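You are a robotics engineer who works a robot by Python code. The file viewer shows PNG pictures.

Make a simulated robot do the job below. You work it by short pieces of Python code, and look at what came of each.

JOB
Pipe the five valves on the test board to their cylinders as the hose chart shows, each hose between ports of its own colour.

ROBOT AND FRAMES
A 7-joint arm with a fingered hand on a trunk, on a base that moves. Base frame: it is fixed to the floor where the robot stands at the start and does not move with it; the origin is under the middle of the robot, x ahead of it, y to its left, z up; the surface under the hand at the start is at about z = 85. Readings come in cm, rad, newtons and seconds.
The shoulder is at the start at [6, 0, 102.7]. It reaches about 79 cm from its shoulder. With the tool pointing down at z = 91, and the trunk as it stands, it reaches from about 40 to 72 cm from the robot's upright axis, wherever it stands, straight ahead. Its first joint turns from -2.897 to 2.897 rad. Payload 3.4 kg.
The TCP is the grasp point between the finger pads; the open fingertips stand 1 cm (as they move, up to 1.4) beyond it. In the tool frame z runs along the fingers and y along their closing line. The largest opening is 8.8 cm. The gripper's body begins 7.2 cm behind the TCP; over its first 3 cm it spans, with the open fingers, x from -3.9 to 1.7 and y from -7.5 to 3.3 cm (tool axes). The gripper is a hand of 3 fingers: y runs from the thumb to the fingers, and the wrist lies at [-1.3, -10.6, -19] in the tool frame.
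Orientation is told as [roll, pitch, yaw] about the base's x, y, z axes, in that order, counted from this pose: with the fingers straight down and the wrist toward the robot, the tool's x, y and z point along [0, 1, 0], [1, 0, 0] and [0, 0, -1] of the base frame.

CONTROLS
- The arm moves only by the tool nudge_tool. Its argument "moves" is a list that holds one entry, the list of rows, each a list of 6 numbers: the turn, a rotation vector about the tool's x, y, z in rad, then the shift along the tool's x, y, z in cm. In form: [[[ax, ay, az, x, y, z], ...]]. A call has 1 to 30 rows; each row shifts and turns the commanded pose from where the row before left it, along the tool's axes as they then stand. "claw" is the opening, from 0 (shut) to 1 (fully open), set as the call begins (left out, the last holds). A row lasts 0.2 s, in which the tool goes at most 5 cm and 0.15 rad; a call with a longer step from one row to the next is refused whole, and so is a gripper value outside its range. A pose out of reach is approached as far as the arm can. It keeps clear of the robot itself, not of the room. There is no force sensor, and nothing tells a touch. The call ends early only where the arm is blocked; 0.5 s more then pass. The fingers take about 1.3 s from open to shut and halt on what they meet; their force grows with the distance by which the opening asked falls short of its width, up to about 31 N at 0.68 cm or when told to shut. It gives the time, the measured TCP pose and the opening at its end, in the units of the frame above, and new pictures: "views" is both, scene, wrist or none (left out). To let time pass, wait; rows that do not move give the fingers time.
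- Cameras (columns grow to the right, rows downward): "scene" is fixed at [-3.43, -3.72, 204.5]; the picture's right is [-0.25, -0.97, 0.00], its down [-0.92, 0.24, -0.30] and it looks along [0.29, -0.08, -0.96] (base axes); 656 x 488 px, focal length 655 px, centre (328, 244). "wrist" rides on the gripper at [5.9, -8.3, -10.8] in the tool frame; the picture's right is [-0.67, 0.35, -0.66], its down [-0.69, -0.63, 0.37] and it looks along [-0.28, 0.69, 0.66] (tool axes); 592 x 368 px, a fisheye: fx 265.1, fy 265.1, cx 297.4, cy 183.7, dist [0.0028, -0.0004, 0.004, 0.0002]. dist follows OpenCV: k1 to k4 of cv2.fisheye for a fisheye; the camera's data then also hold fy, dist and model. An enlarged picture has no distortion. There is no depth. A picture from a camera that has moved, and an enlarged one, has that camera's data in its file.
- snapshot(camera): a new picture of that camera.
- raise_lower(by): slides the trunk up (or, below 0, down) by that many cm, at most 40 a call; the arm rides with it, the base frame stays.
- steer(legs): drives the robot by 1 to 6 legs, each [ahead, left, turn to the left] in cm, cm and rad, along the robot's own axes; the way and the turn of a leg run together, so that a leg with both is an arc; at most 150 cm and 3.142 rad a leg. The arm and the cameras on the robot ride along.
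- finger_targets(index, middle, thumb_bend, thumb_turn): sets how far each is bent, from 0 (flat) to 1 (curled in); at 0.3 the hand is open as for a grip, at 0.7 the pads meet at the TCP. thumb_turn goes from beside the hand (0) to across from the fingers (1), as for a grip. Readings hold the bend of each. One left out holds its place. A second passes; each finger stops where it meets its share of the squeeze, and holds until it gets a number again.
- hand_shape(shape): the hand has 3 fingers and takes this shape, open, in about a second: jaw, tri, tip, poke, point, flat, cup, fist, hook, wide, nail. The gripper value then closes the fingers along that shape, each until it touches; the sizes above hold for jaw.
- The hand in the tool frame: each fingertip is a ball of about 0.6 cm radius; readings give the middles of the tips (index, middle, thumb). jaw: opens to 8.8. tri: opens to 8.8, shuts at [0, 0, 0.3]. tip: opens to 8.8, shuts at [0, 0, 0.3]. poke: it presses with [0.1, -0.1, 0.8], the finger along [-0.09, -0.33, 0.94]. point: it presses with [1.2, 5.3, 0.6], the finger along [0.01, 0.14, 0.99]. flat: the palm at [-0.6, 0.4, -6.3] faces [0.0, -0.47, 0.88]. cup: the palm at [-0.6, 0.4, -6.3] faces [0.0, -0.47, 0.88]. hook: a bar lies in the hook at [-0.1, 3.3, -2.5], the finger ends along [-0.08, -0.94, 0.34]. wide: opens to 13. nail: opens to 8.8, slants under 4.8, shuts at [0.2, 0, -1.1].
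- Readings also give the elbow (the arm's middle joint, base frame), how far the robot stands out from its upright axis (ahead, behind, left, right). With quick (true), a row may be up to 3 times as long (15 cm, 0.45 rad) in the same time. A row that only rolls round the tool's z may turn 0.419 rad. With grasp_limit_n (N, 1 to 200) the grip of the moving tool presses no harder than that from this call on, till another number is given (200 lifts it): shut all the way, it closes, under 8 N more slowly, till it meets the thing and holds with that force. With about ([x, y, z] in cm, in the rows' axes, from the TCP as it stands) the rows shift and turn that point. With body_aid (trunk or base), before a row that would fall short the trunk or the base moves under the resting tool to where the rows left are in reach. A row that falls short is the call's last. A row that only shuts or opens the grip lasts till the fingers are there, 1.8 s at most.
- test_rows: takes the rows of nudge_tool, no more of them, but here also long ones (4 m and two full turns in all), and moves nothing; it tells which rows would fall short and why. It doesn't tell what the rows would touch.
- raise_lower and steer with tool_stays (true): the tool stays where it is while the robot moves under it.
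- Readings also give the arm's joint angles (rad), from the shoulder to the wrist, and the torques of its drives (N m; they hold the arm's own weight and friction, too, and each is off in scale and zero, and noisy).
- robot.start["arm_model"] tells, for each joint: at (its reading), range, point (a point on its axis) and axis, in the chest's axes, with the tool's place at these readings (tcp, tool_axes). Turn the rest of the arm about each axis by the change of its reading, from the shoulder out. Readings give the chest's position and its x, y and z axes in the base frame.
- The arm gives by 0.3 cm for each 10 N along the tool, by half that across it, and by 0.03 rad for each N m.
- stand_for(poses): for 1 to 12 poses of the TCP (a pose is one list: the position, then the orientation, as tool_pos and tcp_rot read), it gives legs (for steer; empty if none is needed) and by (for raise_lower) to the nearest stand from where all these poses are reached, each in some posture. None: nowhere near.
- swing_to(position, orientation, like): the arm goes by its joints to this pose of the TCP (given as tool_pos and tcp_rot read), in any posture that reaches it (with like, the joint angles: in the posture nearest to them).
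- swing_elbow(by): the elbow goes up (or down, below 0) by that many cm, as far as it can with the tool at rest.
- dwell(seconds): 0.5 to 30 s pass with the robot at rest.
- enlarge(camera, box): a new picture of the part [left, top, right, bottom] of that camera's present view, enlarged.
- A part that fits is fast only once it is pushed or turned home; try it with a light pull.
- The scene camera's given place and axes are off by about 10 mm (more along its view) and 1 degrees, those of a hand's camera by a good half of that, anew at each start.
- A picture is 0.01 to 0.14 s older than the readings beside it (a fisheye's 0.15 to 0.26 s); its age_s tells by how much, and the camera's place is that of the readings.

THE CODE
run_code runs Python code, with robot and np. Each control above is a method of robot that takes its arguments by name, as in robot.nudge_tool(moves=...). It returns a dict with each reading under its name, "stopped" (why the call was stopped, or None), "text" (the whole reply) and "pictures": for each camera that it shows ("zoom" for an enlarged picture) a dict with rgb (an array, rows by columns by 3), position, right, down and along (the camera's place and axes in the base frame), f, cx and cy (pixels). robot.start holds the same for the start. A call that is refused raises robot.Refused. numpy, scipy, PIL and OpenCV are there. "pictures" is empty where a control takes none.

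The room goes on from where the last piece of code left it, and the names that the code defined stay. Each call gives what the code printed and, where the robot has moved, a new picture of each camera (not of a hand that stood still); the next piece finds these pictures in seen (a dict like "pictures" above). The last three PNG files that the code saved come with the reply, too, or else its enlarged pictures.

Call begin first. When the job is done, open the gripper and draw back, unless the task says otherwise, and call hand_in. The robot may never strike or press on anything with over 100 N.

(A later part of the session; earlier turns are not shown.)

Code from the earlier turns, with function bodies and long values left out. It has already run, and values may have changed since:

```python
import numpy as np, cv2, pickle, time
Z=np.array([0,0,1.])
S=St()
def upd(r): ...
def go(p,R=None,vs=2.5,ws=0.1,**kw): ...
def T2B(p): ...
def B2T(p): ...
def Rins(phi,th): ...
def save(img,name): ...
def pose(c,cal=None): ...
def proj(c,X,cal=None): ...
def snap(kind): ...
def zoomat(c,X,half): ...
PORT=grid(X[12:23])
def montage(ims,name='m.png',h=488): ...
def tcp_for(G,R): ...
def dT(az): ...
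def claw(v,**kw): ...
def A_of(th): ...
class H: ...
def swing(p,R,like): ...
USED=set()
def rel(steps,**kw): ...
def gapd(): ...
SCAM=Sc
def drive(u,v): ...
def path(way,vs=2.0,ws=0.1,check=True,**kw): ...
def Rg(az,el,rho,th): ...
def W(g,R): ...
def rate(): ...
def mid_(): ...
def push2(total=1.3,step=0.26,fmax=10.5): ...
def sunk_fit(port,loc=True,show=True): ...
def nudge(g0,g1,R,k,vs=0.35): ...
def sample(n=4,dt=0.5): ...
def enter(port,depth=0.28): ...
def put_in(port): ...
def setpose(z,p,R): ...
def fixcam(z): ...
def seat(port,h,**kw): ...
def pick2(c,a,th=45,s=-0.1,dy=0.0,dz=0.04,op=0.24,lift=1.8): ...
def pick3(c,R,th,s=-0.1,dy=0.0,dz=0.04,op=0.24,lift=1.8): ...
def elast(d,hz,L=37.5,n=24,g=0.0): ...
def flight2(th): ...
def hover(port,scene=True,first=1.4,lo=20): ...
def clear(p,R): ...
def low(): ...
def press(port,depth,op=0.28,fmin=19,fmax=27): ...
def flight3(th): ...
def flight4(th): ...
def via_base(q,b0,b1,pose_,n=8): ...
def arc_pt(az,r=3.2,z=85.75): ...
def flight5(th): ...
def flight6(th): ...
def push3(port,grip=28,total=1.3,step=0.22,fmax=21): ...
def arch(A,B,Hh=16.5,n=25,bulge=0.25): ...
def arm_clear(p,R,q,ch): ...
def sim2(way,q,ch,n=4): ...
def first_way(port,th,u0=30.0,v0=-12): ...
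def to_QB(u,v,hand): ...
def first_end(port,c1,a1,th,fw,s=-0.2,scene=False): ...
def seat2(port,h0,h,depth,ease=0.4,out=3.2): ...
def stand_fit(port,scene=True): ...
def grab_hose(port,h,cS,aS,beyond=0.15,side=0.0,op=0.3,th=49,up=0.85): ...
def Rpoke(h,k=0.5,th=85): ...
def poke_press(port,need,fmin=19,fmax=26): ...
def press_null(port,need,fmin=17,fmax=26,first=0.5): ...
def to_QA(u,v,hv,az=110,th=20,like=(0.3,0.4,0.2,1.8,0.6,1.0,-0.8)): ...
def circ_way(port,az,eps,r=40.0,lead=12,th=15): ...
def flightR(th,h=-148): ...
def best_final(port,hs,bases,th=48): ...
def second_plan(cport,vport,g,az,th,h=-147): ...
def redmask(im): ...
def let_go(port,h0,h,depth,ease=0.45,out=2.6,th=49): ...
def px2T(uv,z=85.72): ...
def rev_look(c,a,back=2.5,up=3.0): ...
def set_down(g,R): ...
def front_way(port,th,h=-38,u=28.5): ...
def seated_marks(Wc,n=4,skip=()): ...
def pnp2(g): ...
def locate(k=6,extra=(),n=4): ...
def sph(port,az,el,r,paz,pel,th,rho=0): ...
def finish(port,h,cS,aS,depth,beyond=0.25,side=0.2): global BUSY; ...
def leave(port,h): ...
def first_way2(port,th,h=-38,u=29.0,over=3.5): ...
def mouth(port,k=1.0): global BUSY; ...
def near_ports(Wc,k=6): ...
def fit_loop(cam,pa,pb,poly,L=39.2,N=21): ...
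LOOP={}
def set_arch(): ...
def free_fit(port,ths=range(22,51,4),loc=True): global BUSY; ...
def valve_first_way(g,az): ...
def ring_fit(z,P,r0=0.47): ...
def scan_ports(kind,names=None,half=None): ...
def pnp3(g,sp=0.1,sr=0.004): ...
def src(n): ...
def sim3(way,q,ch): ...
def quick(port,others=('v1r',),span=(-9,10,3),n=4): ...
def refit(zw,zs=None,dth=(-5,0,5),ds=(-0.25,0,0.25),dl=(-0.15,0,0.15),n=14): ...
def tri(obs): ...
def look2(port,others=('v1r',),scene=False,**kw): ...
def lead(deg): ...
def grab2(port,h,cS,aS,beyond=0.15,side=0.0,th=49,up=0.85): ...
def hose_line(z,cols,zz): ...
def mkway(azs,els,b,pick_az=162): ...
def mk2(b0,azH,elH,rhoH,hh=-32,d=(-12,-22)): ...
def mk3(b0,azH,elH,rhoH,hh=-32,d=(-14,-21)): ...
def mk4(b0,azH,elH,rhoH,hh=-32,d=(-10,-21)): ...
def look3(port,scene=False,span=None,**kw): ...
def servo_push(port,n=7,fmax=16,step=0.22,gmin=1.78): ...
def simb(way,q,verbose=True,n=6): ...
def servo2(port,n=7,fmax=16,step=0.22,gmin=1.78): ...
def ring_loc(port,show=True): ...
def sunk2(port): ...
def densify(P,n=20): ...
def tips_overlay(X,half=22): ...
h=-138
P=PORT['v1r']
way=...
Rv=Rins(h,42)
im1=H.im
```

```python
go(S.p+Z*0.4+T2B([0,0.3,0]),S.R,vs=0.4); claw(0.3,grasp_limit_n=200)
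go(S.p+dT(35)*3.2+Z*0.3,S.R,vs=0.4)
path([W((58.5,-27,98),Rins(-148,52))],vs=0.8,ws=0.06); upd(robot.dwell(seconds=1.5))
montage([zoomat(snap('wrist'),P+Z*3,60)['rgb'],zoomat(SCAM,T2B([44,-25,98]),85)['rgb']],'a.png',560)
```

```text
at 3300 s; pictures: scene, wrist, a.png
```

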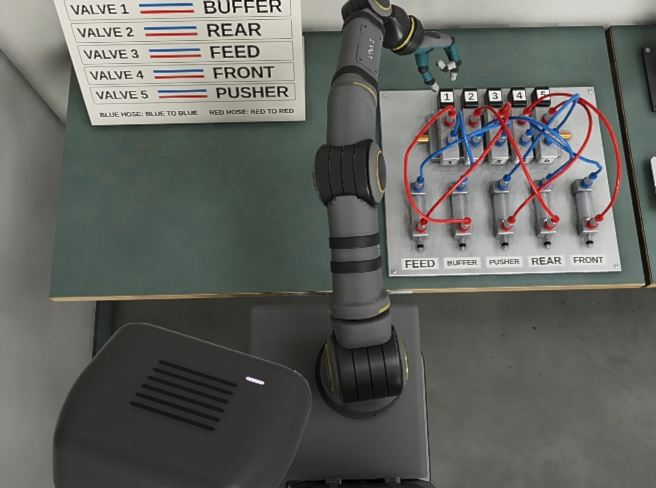

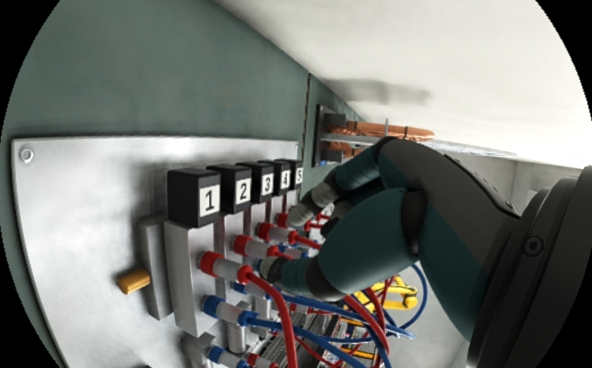

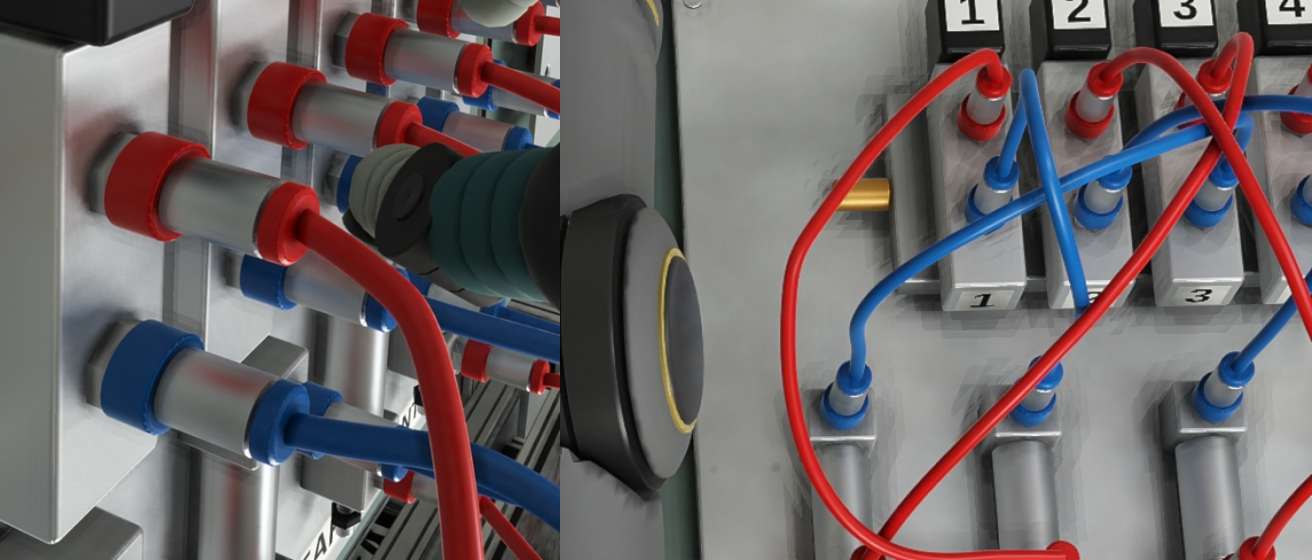

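```python
LOOP[('v1r','c2r')]=np.array([T2B(x) for x in [(54.3,-28.7,95),(53.5,-27.5,98),(51,-24.5,100),(47,-21,100),(43,-19.5,99.5),(38,-19.5,98),(34.5,-22,96),(33.8,-26,95),(33.9,-30,93.5)]]); set_arch()
def plug_tiles(ns,half=3.0,size=300):
    Wc=snap('wrist'); out=[]
    for n in ns:
        X=PORT[n]+Z*1.0; dist=np.linalg.norm(X-pose(Wc)[0]); hp=max(265*half/dist,22); z=zoomat(Wc,X,hp)
        u0,u1=proj(z,PORT[n]),proj(z,PORT[n]+Z); ang=np.degrees(np.arctan2(u1[1]-u0[1],u1[0]-u0[0]))+90; sc=size/(2*half*0.8)/np.linalg.norm(u1-u0)*0.85
        cen=proj(z,X); M=cv2.getRotationMatrix2D((float(cen[0]),float(cen[1])),ang,sc); M[:,2]+=np.array([size/2,size/2])-cen
        im=cv2.warpAffine(z['rgb'],M,(size,size),flags=cv2.INTER_CUBIC); cv2.putText(im,n,(5,22),cv2.FONT_HERSHEY_SIMPLEX,0.7,(255,255,0),2); out.append(im)
    return out
Rk=Rins(-150,42)
for b,tv in (((1.8,-10,110),-28),((1.8,-22,110),-39)):
    r=simb([(W((58.2,tv,96),Rk),b)]*2,S.q)
path([W((58.2,-26.5,95.5),Rk)],vs=0.8,ws=0.06)
T1=plug_tiles(['v1r','v2r','v3r','v1b','v2b'])
save(np.hstack(T1),'a.png')
```

```text
[ 58.2 -28.   96. ] (1.8, -10, 110) q [-0.08  1.28 -0.4   0.58 -0.6   1.54  0.77] err 0.00 step 0.33 fore 9.0 hand 3.3 chart 5.8 L 24.9
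[ 58.2 -28.   96. ] (1.8, -10, 110) q [-0.09  1.29 -0.44  0.58 -0.57  1.53  0.76] err 0.00 step 0.01 fore 9.0 hand 3.3 chart 5.8 L 24.9
[ 58.2 -39.   96. ] (1.8, -22, 110) q [-0.1   1.28 -0.4   0.58 -0.6   1.55  0.78] err 0.00 step 0.32 fore 0.9 hand 3.4 chart 8.7 L 26.3
[ 58.2 -39.   96. ] (1.8, -22, 110) q [-0.11  1.28 -0.44  0.58 -0.56  1.54  0.77] err 0.00 step 0.01 fore 1.0 hand 3.4 chart 8.7 L 26.3
at 3301 s; pictures: scene, wrist, a.png
```

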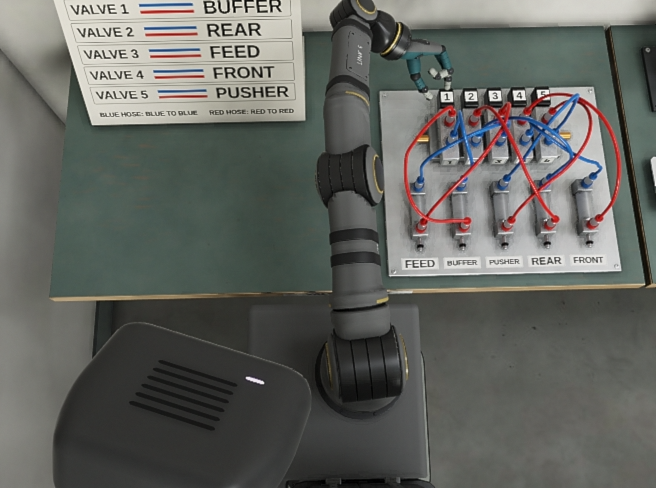

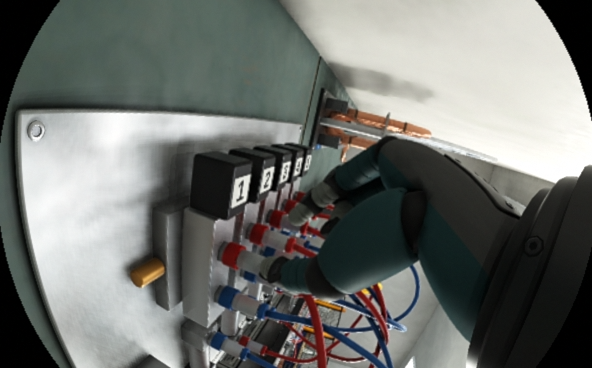

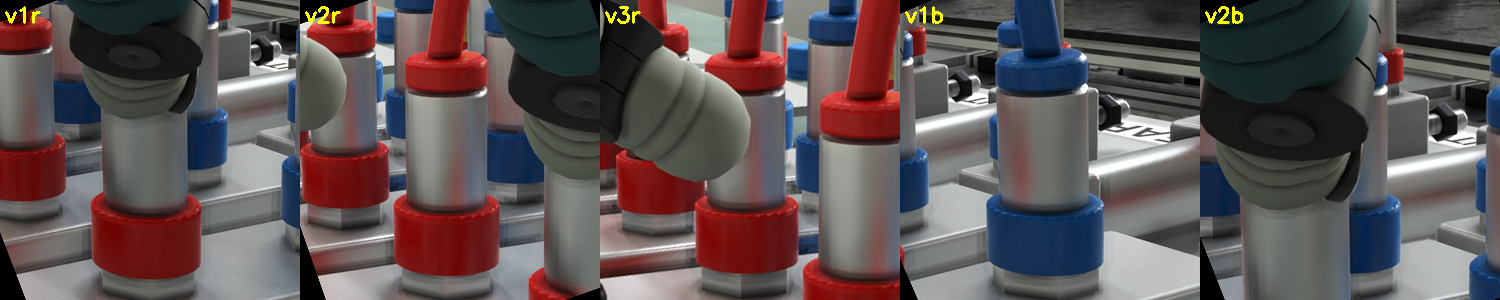

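```python
H.good=(np.zeros(3),np.eye(3))
way=[W((59,-26,99),Rins(-148,52)),W((59.5,-25,107),Rg(42,-40,0,50)),W((54,-12,113),Rg(48,-10,0,40)),W((46,-2,110),Rg(40,0,0,10))]
sim2([(S.p,S.R)]+way,S.q,(S.cp,None)); path(way,vs=2.0,ws=0.1)
drive(-45,-4); b=B2T(S.cp)
swing(T2B([b[0]+42,b[1]-32,100]),Rins(-38,45),[1.7,0.8,1.1,1.8,0.1,0.45,-2.3])
upd(robot.raise_lower(by=-5)); drive(-21,2); print(B2T(S.p),B2T(S.cp),S.q)
T2=plug_tiles(['c1r','c2r','c3r','c4r','c5r'])+plug_tiles(['c1b','c2b','c3b','c4b','c5b'])
save(np.vstack([np.hstack(T2[:5]),np.hstack(T2[5:])]),'a.png')
```

```text
[ 58.3 -26.3  95.7] q [-0.12  1.29 -0.39  0.59 -0.61  1.55  0.8 ] err 0.00 fore 9.0 hand 3.8 chart 4.2
[ 59.1 -25.9  99.2] q [-0.16  1.05 -0.39  0.86 -0.56  1.37  0.86] err 0.00 fore 9.0 hand 4.2 chart 5.2
[ 59.4 -25.1 107.3] q [ 0.02  0.35 -0.26  1.59 -0.24  0.59  0.81] err 0.00 fore 9.0 hand 5.8 chart 9.0
[ 53.9 -12.1 113.2] q [-0.08 -0.1  -0.16  2.02 -0.14  0.42  0.93] err 0.00 fore 9.0 hand 8.8 chart 9.0
[ 45.9  -2.1 110.3] q [-0.15 -0.12  0.29  2.05 -0.67  0.98  1.68] err 0.00 fore 9.0 hand 9.0 chart 9.0
swing q [ 2.035  0.902  1.299  1.939  0.098  0.456 -2.358] elbow [-45.721 -24.19  125.67 ]
[ 21.02  -29.823  94.98 ] [-21.019   2.065 105.26 ] [ 2.035  0.902  1.297  1.939  0.099  0.454 -2.361]
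at 3318 s; pictures: scene, wrist, a.png
```

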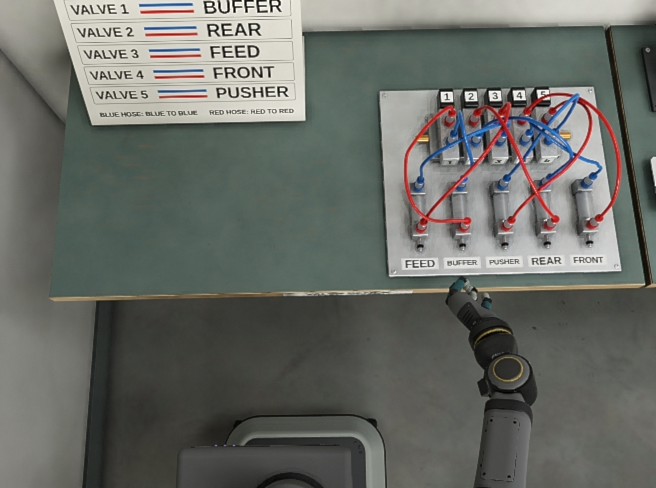

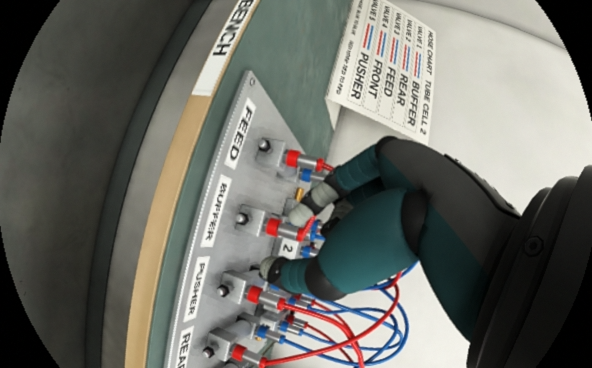

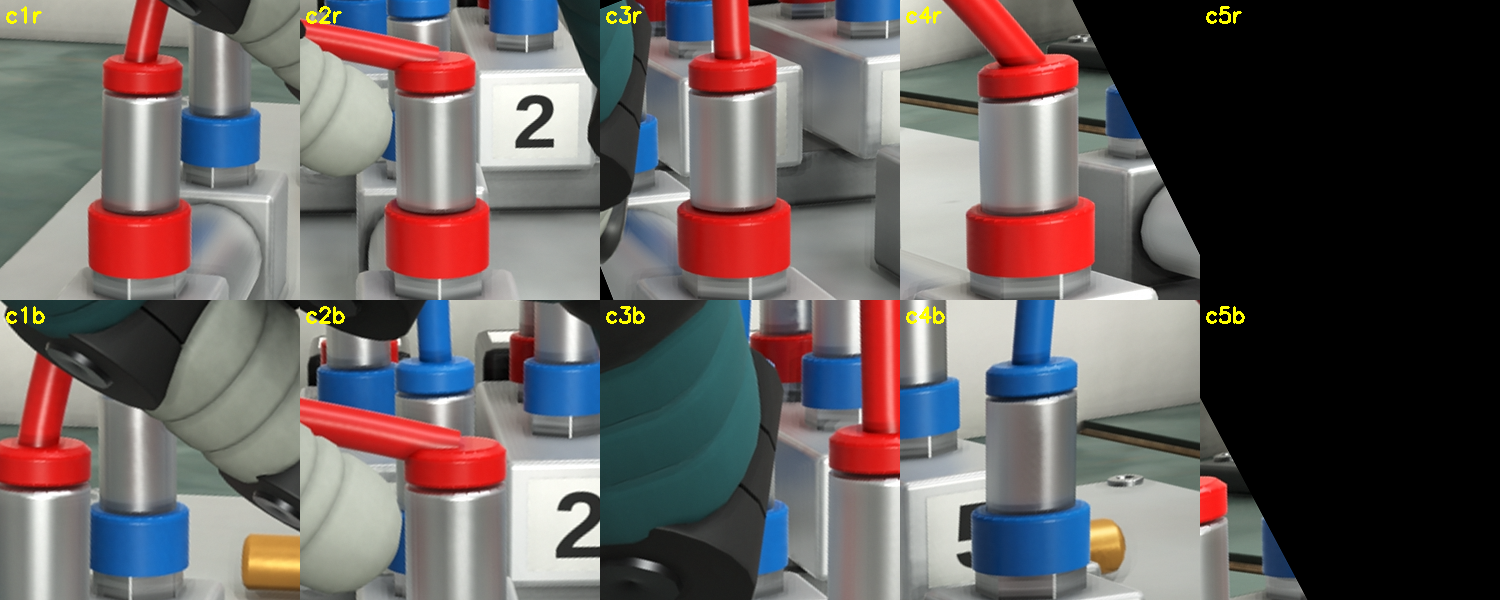

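```python
h=-18; P=PORT['c2r']; Rv=Rins(h,36); Pv=B2T(P)
way=[W((28.5,-28.6,95),Rv),(tcp_for(P+Z*1.3-dT(h)*2.2,Rv),Rv),(tcp_for(P+Z*1.3+dT(h)*0.7,Rv),Rv),(tcp_for(P+Z*3.65+dT(h)*0.3,Rins(h,44)),Rins(h,44))]
for b in ((-17,0,105),(-21,-3,105),(-21,2,105)):
    print(b,simb([((S.p+T2B([b[0]+21,b[1]-2,0]),S.R),b)]+[(w,b) for w in way],S.q,verbose=False))
drive(-20,-1); sim2([(S.p,S.R)]+way,S.q,(S.cp,None)); path(way[:2],vs=1.0,ws=0.08)
USED.discard('c2r'); BUSY={'c2r'}; locate(k=6); USED.add('c2r'); print(B2T(H.p-S.p),S.q)
montage([zoomat(snap('wrist'),P+Z*2,50)['rgb'],tips_overlay(P+Z*2,30)],'a.png',488)
```

```text
(-17, 0, 105) (np.float64(0.0016056518945895468), np.float64(0.5679961809084315), 9, array([ 1.701,  1.376,  1.492,  1.484, -0.55 ,  0.857, -2.113]))
(-21, -3, 105) (np.float64(0.0016056518945862545), np.float64(0.5972422103488448), 9, array([ 1.575,  1.35 ,  1.461,  1.455, -0.557,  0.778, -2.049]))
(-21, 2, 105) (np.float64(0.0016056518945862545), np.float64(0.5536683296472331), 9, array([ 1.508,  1.396,  1.46 ,  1.209, -0.52 ,  0.931, -2.165]))
[ 21.9 -32.8  95.1] q [ 2.06  0.96  1.34  1.95 -0.05  0.45 -2.24] err 0.00 fore 9.0 hand 9.0 chart 9.0
[ 28.3 -28.5  95.2] q [ 1.87  1.26  1.42  1.77 -0.28  0.63 -2.38] err 0.00 fore 9.0 hand 5.0 chart 9.0
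[ 31.6 -29.3  92.1] q [ 1.74  1.39  1.4   1.63 -0.43  0.63 -2.33] err 0.00 fore 9.0 hand 1.7 chart 9.0
[ 34.4 -30.2  92.1] q [ 1.63  1.45  1.43  1.49 -0.5   0.68 -2.29] err 0.00 fore 9.0 hand 0.4 chart 9.0
[ 34.  -30.1  94.5] q [ 1.57  1.34  1.43  1.41 -0.49  0.82 -2.13] err 0.00 fore 9.0 hand -0.6 chart 9.0
  pnp fallback: few marks []
[0. 0. 0.] [ 1.689  1.222  1.241  1.628 -0.042  0.593 -2.597]
at 3322 s; pictures: scene, wrist, a.png
```

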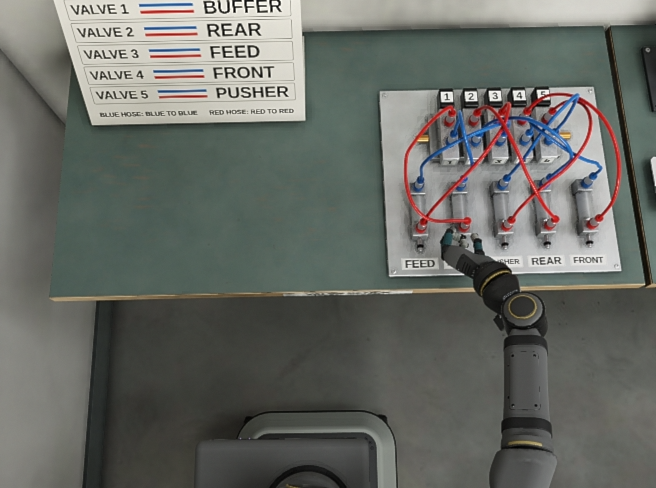

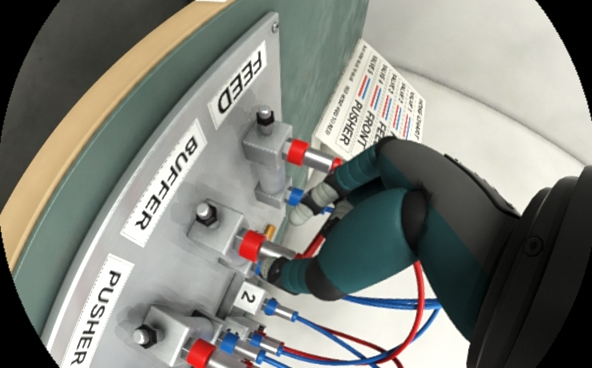

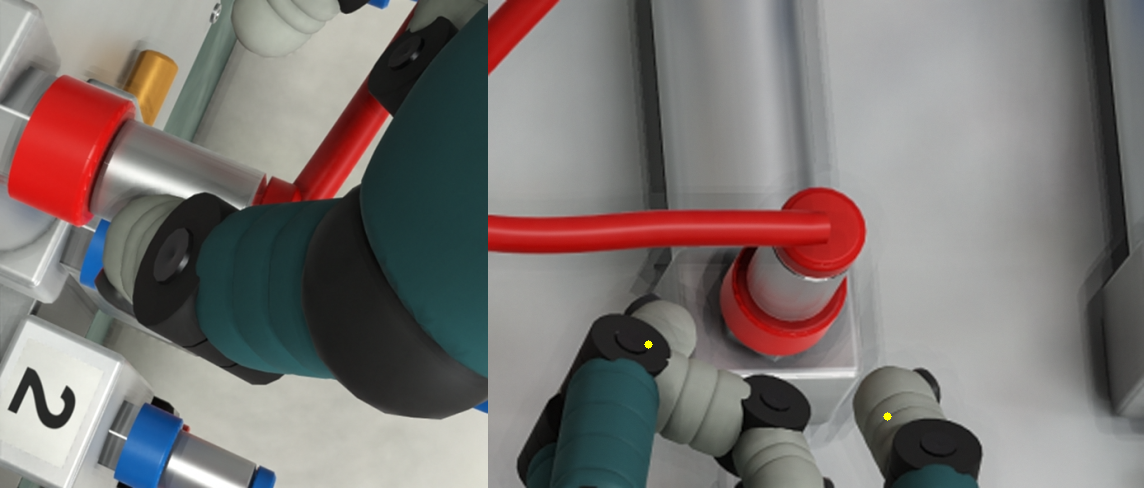

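```python
H.good=(T2B([0.2,-0.12,0]),np.eye(3))
path([(tcp_for(P+Z*1.3+dT(h)*0.8,Rv)-H.good[0],Rv)],vs=0.4); im0=tips_overlay(P+Z*2,30)
path([(tcp_for(P+Z*2.8+dT(h)*0.9,Rv)-H.good[0],Rv),(tcp_for(P+Z*3.6+dT(h)*0.6-dT(h+90)*0.3,Rv)-H.good[0],Rv)],vs=0.35)
montage([im0,zoomat(snap('wrist'),P+Z*3,50)['rgb'],tips_overlay(P+Z*3,30)],'a.png',420)
```

```text
at 3326 s; pictures: scene, wrist, a.png
```

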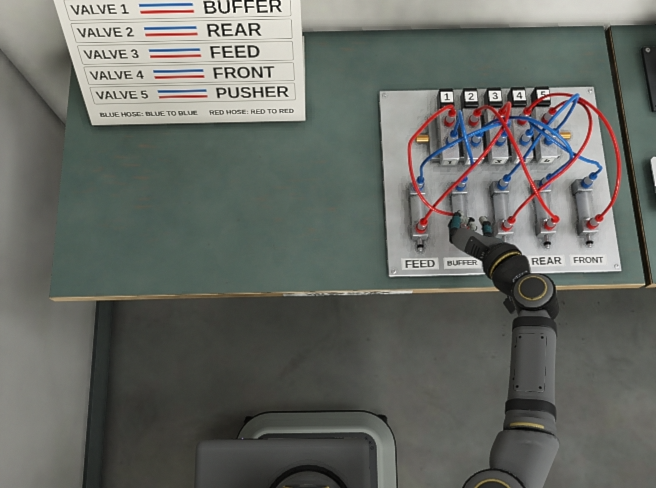

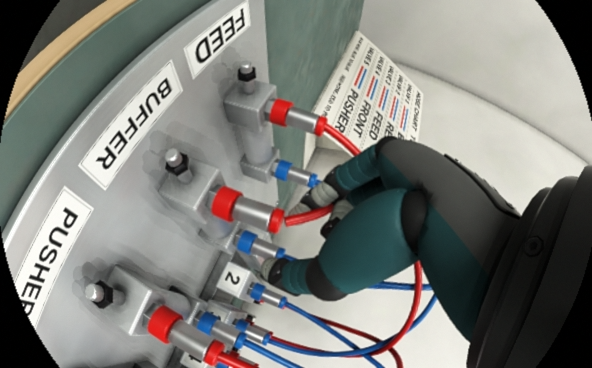

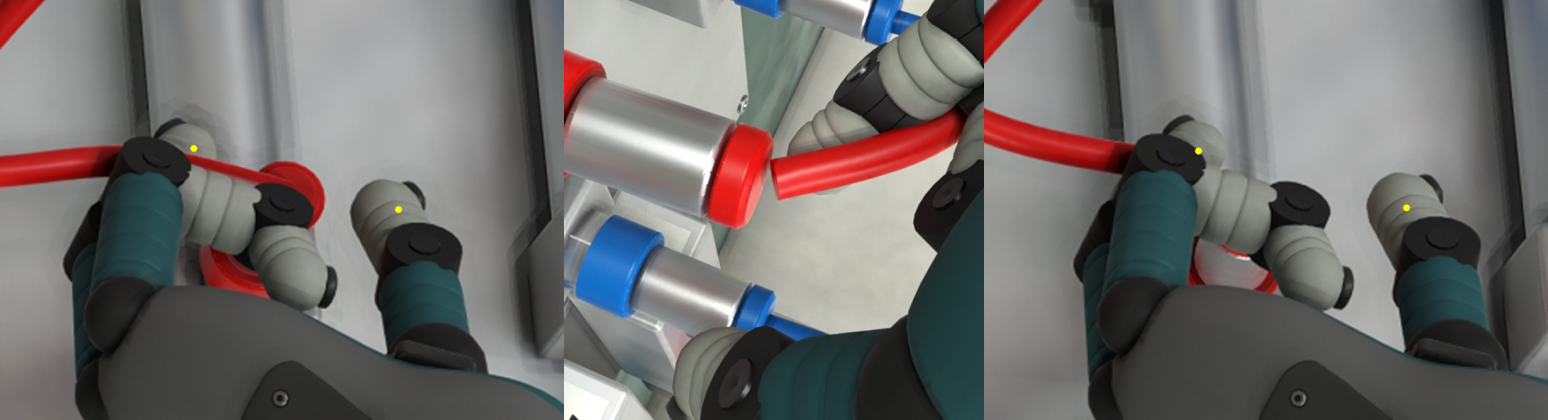

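```python
path([(tcp_for(P+Z*2.7+dT(h)*0.8,Rv)-H.good[0],Rv),(tcp_for(P+Z*1.9+dT(h)*0.7,Rv)-H.good[0],Rv)],vs=0.35,check=False)
montage([zoomat(snap('wrist'),P+Z*3,50)['rgb'],tips_overlay(P+Z*3,30)],'a.png',560); print(S.tips)
```

```text
[[-0.13  2.03  0.41]
 [-0.73 -0.22 -3.89]
 [ 0.06 -2.    0.29]]
at 3328 s; pictures: scene, wrist, a.png
```

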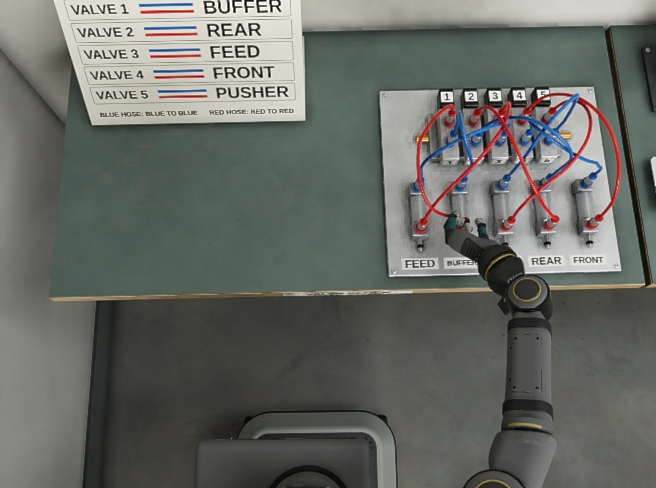

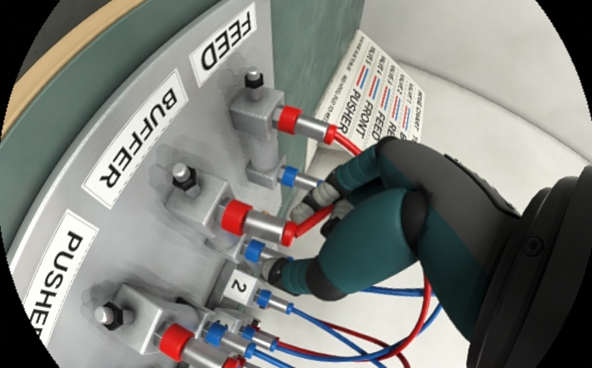

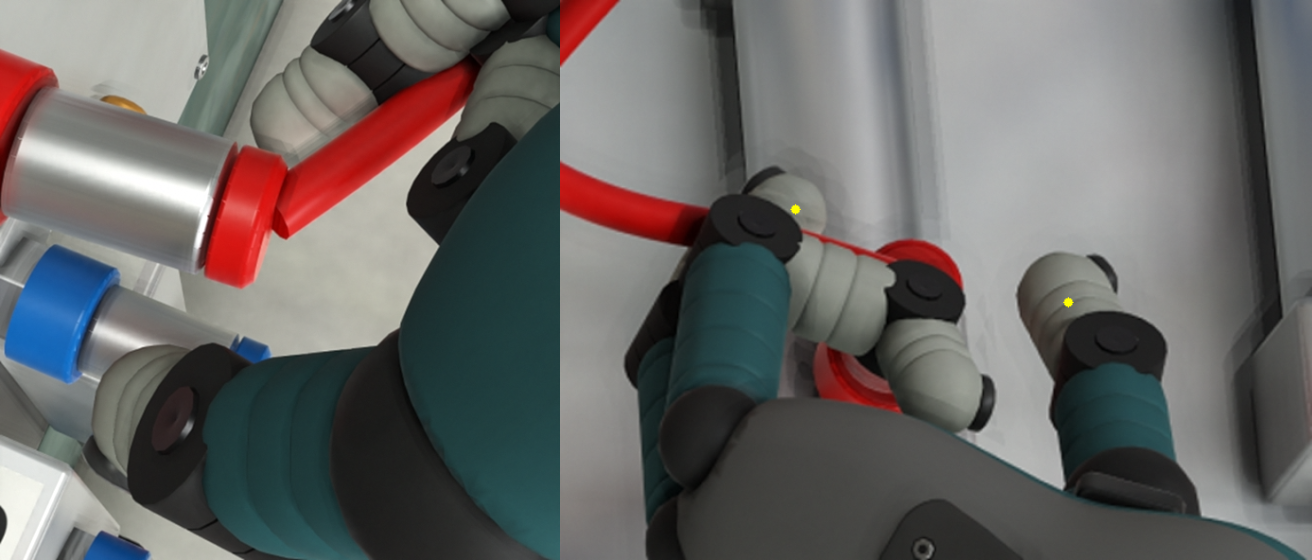

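```python
path([(tcp_for(P+Z*1.4+dT(h)*0.6,Rv)-H.good[0],Rv)],vs=0.3,check=False); im0=zoomat(snap('wrist'),P+Z*3,50)['rgb']
path([(tcp_for(P+Z*1.3-dT(h)*0.3,Rv)-H.good[0],Rv)],vs=0.25,check=False)
montage([im0,zoomat(snap('wrist'),P+Z*3,50)['rgb'],tips_overlay(P+Z*3,30)],'a.png',440); print(S.tips)
```

```text
[[ 0.05  1.88  0.28]
 [-0.68 -0.32 -4.01]
 [ 0.06 -2.    0.29]]
at 3330 s; pictures: scene, wrist, a.png
```

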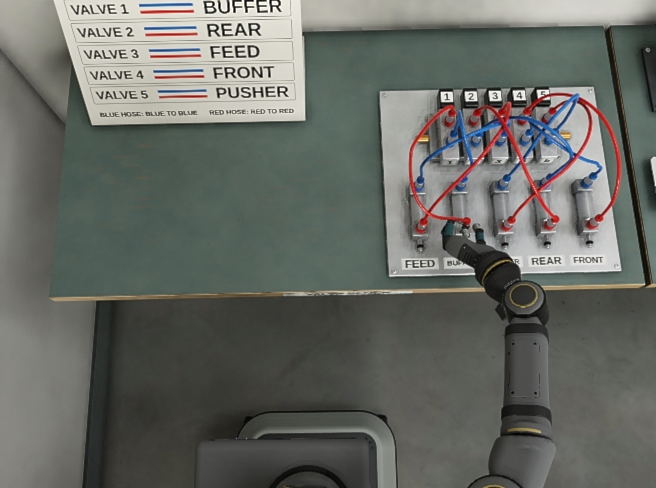

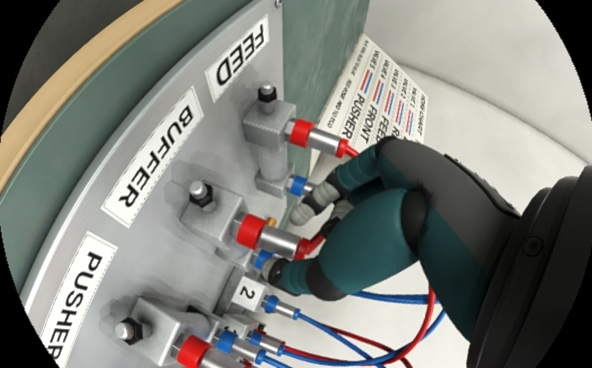

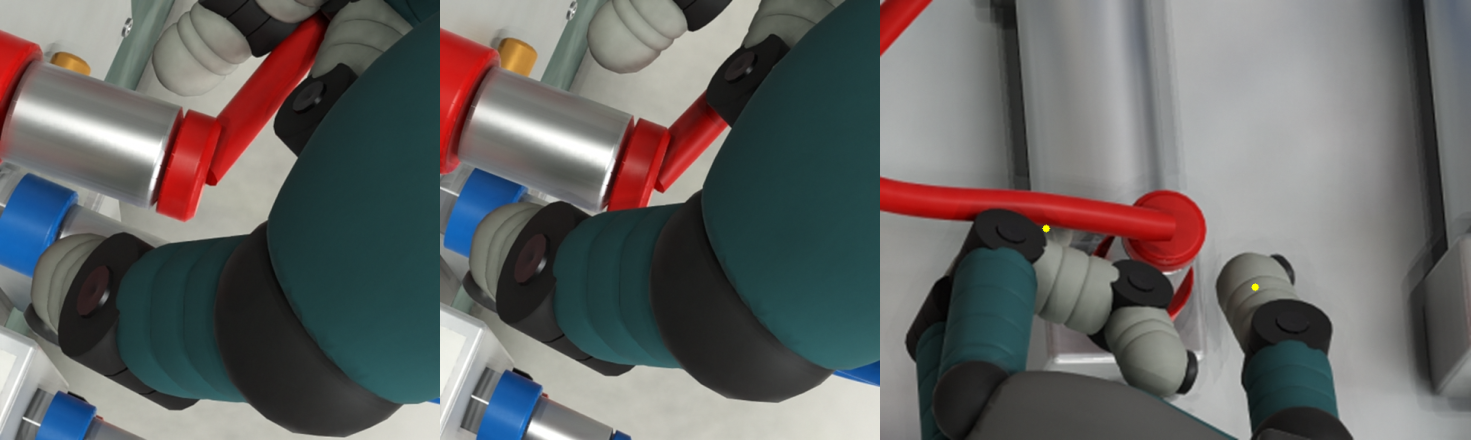

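```python
path([(tcp_for(P+Z*1.3-dT(h)*3.0,Rv)-H.good[0],Rv),W((26,-29,95),Rins(-30,42))],vs=0.6,check=False)
H.good=(np.zeros(3),np.eye(3)); BUSY=set(); upd(robot.dwell(seconds=2))
path([W((25,-24,96.5),Rins(-38,45))],vs=1.0)
Ta=plug_tiles(['c1r','c2r','c3r','c2b','c3b'])
Tb=plug_tiles(['v1b','v2b','v3b','v4b','v5b'])
save(np.vstack([np.hstack(Ta),np.hstack(Tb)]),'a.png')
```

```text
at 3337 s; pictures: scene, wrist, a.png
```

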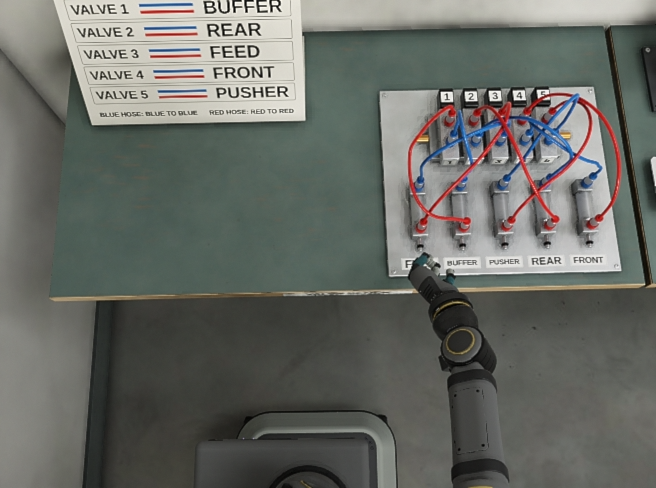

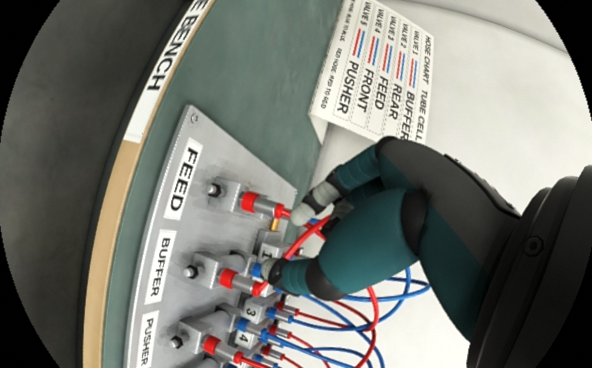

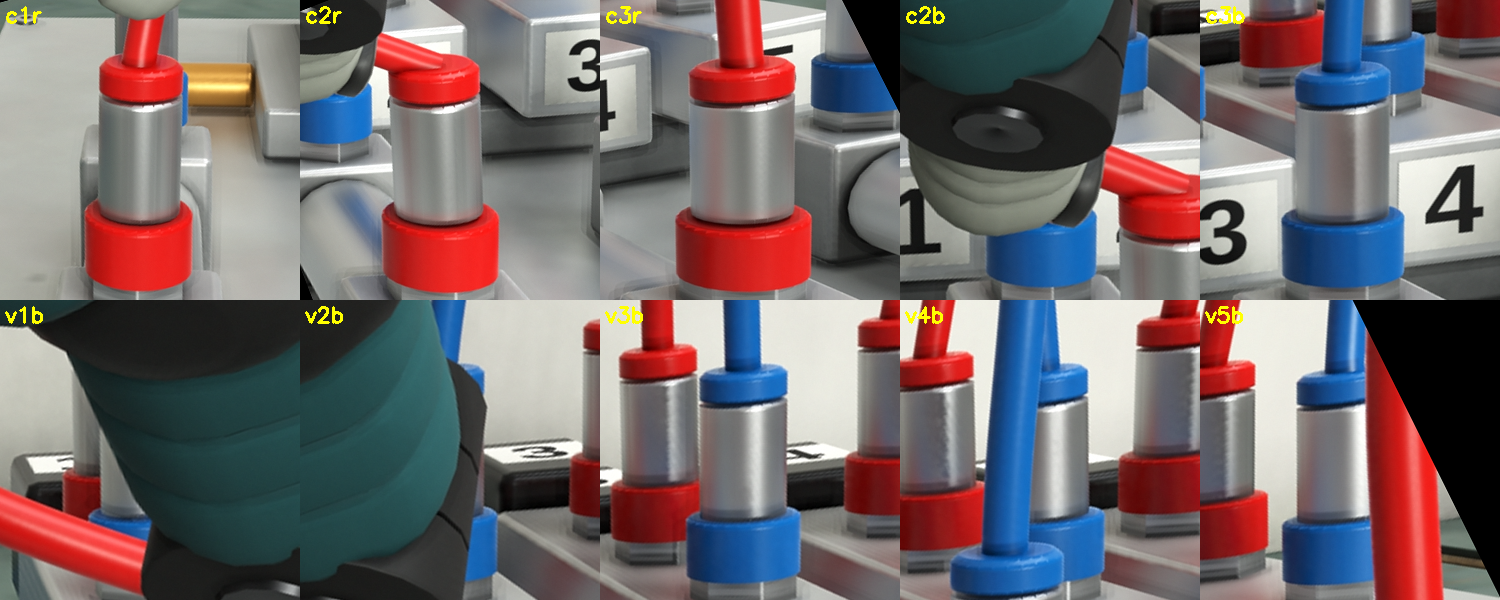

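```python
path([W((23,-26,97),Rins(-38,45))],vs=1.0); drive(-20,-21); print(B2T(S.p))
Ta=plug_tiles(['c4r','c5r','c5b','c2b','c1b']); Tb=plug_tiles(['v1b','v2b','v1r','v2r','c2r'])
save(np.vstack([np.hstack(Ta),np.hstack(Tb)]),'a.png')
```

```text
[ 22.615 -45.859  97.09 ]
at 3340 s; pictures: scene, wrist, a.png
```

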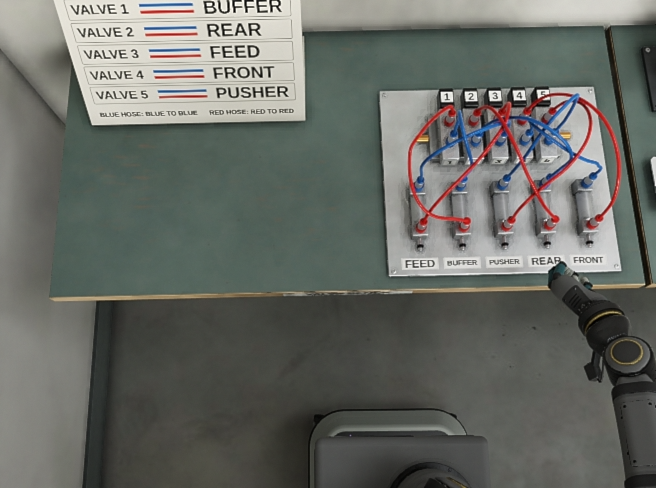

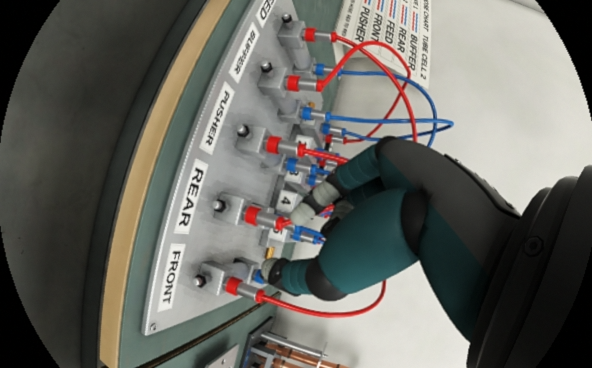

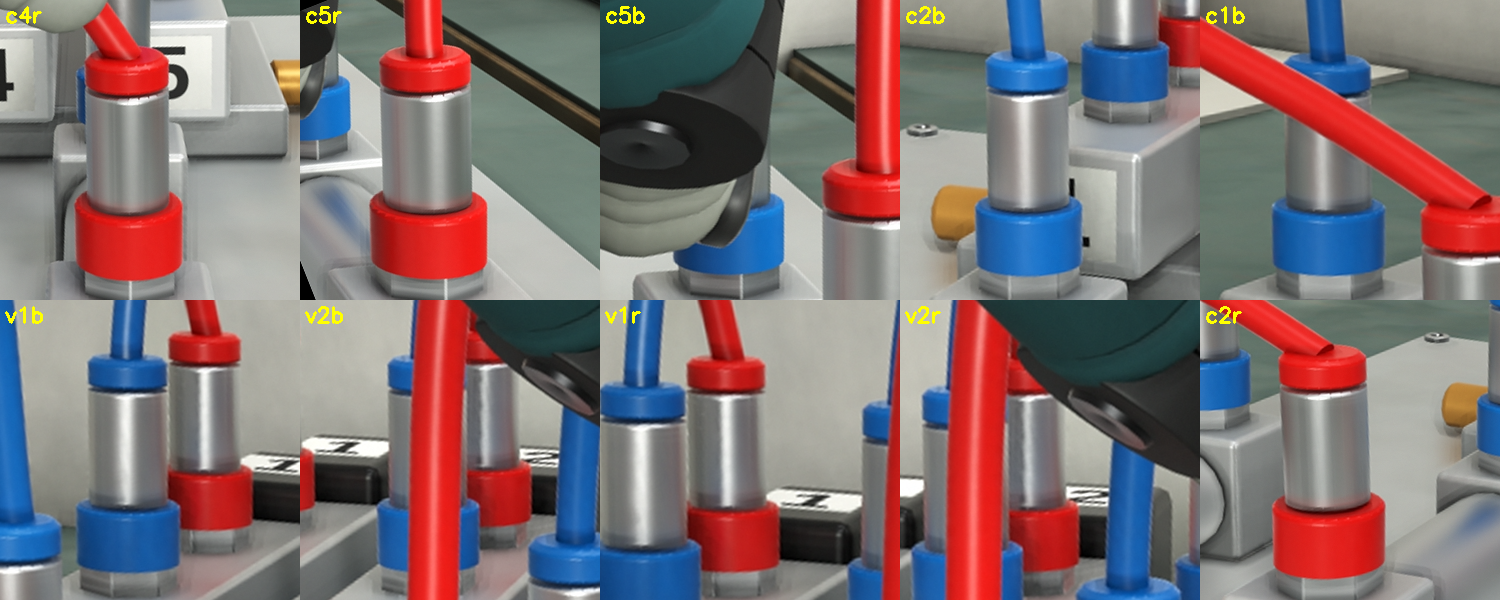

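```python
path([W((23,-52,99),Rins(-38,45))],vs=1.5)
Ta=plug_tiles(['c5b','v2b','v4r','v5r'])
path([W((18,-48,106),Rins(-38,50))],vs=2.0); upd(robot.hand_shape(shape='jaw')); claw(1.0,grasp_limit_n=200)
drive(-36,-14); upd(robot.dwell(seconds=8))
Tb=np.hstack(Ta); SC=snap('scene'); st=robot.start['pictures']['scene']['rgb']
save(Tb,'a.png'); save(np.hstack([st,SC['rgb']]),'b.png')
def shift(box):
    x0,y0,x1,y1=box; A=cv2.cvtColor(st[y0:y1,x0:x1],cv2.COLOR_RGB2GRAY).astype(np.float32); B=cv2.cvtColor(SC['rgb'][y0:y1,x0:x1],cv2.COLOR_RGB2GRAY).astype(np.float32)
    return np.round(cv2.phaseCorrelate(A,B,cv2.createHanningWindow(A.shape[::-1],cv2.CV_32F))[0],2)
print('chart shift px',shift((70,0,310,135)),'board',shift((385,245,630,285)))
zs=zoomat(SCAM,T2B([44,-37,98]),125); save(cv2.resize(zs['rgb'],None,fx=2,fy=2,interpolation=cv2.INTER_CUBIC),'c.png'); print(B2T(S.p),S.w)
```

```text
chart shift px [0.01 0.52] board [0.   0.01]
[  2.01  -41.254 106.17 ] 8.77
at 3354 s; pictures: scene, wrist, a.png, b.png, c.png
```

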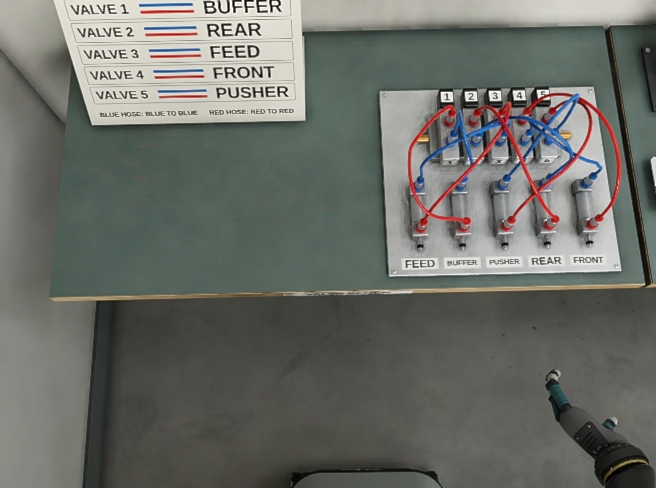

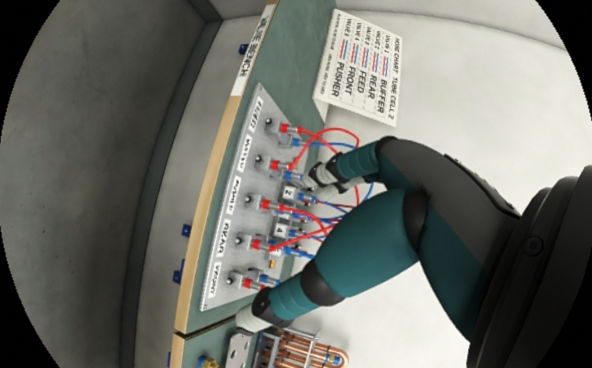

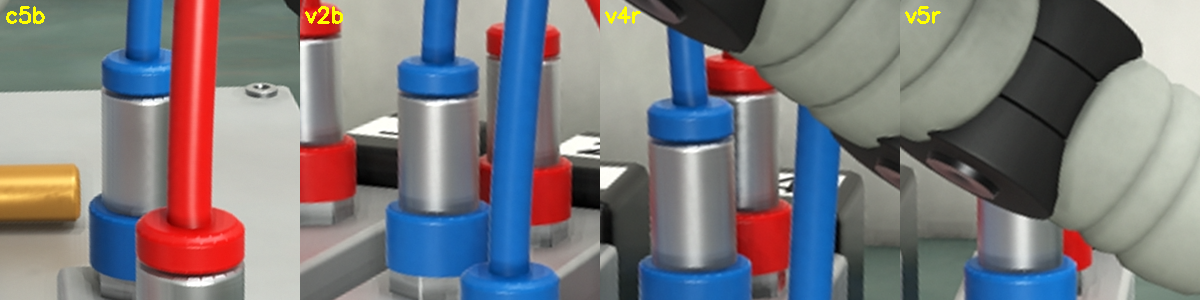

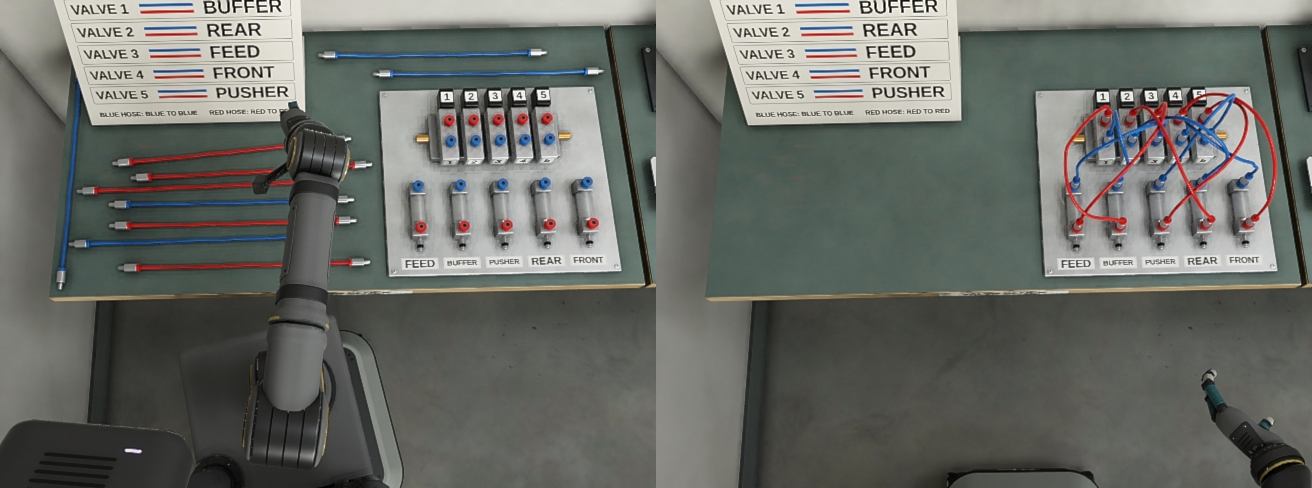

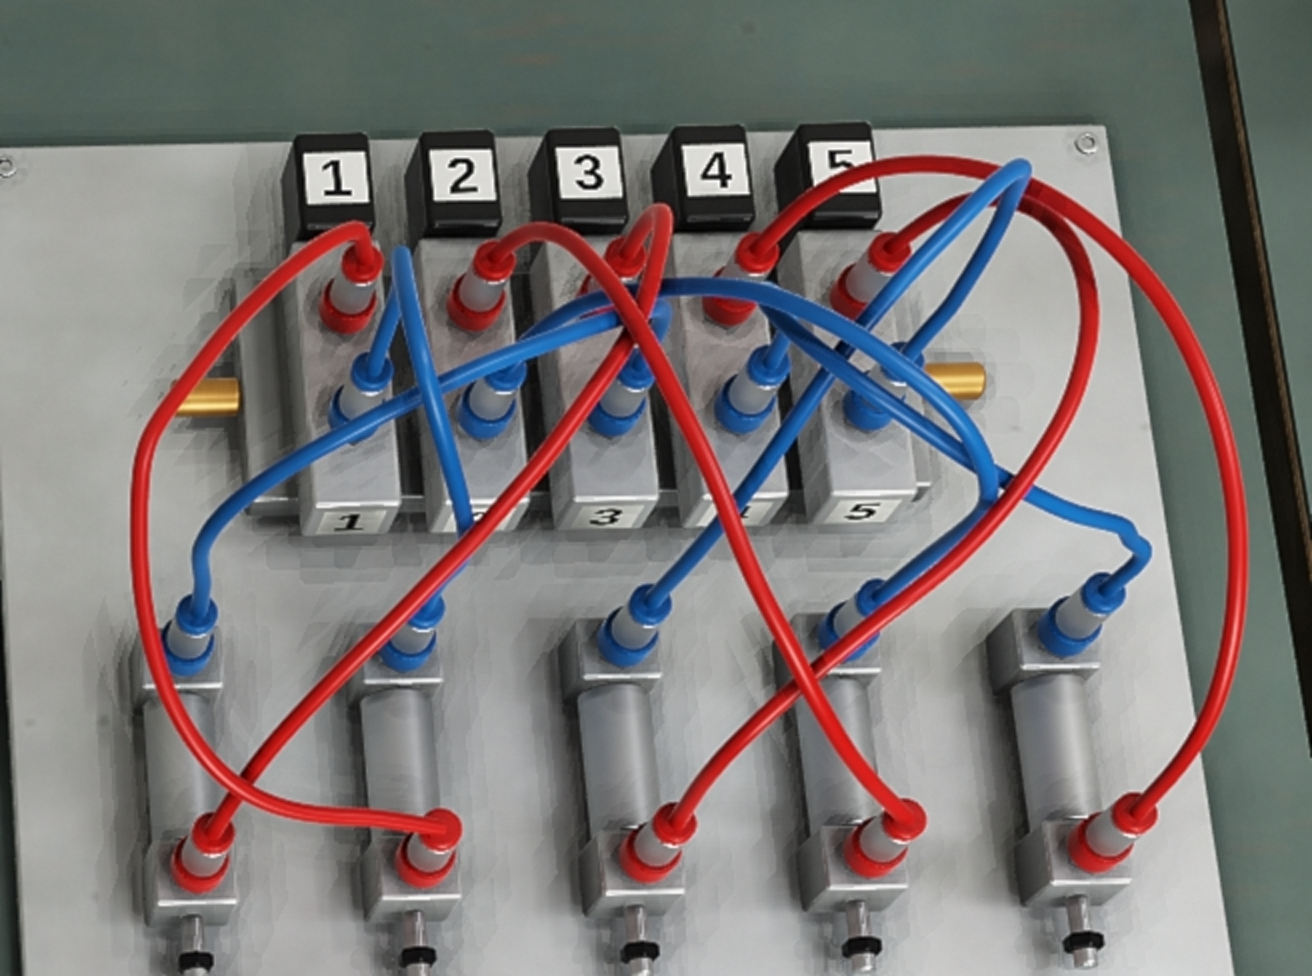

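Request:
hand_in()

```text
Handed in.
```

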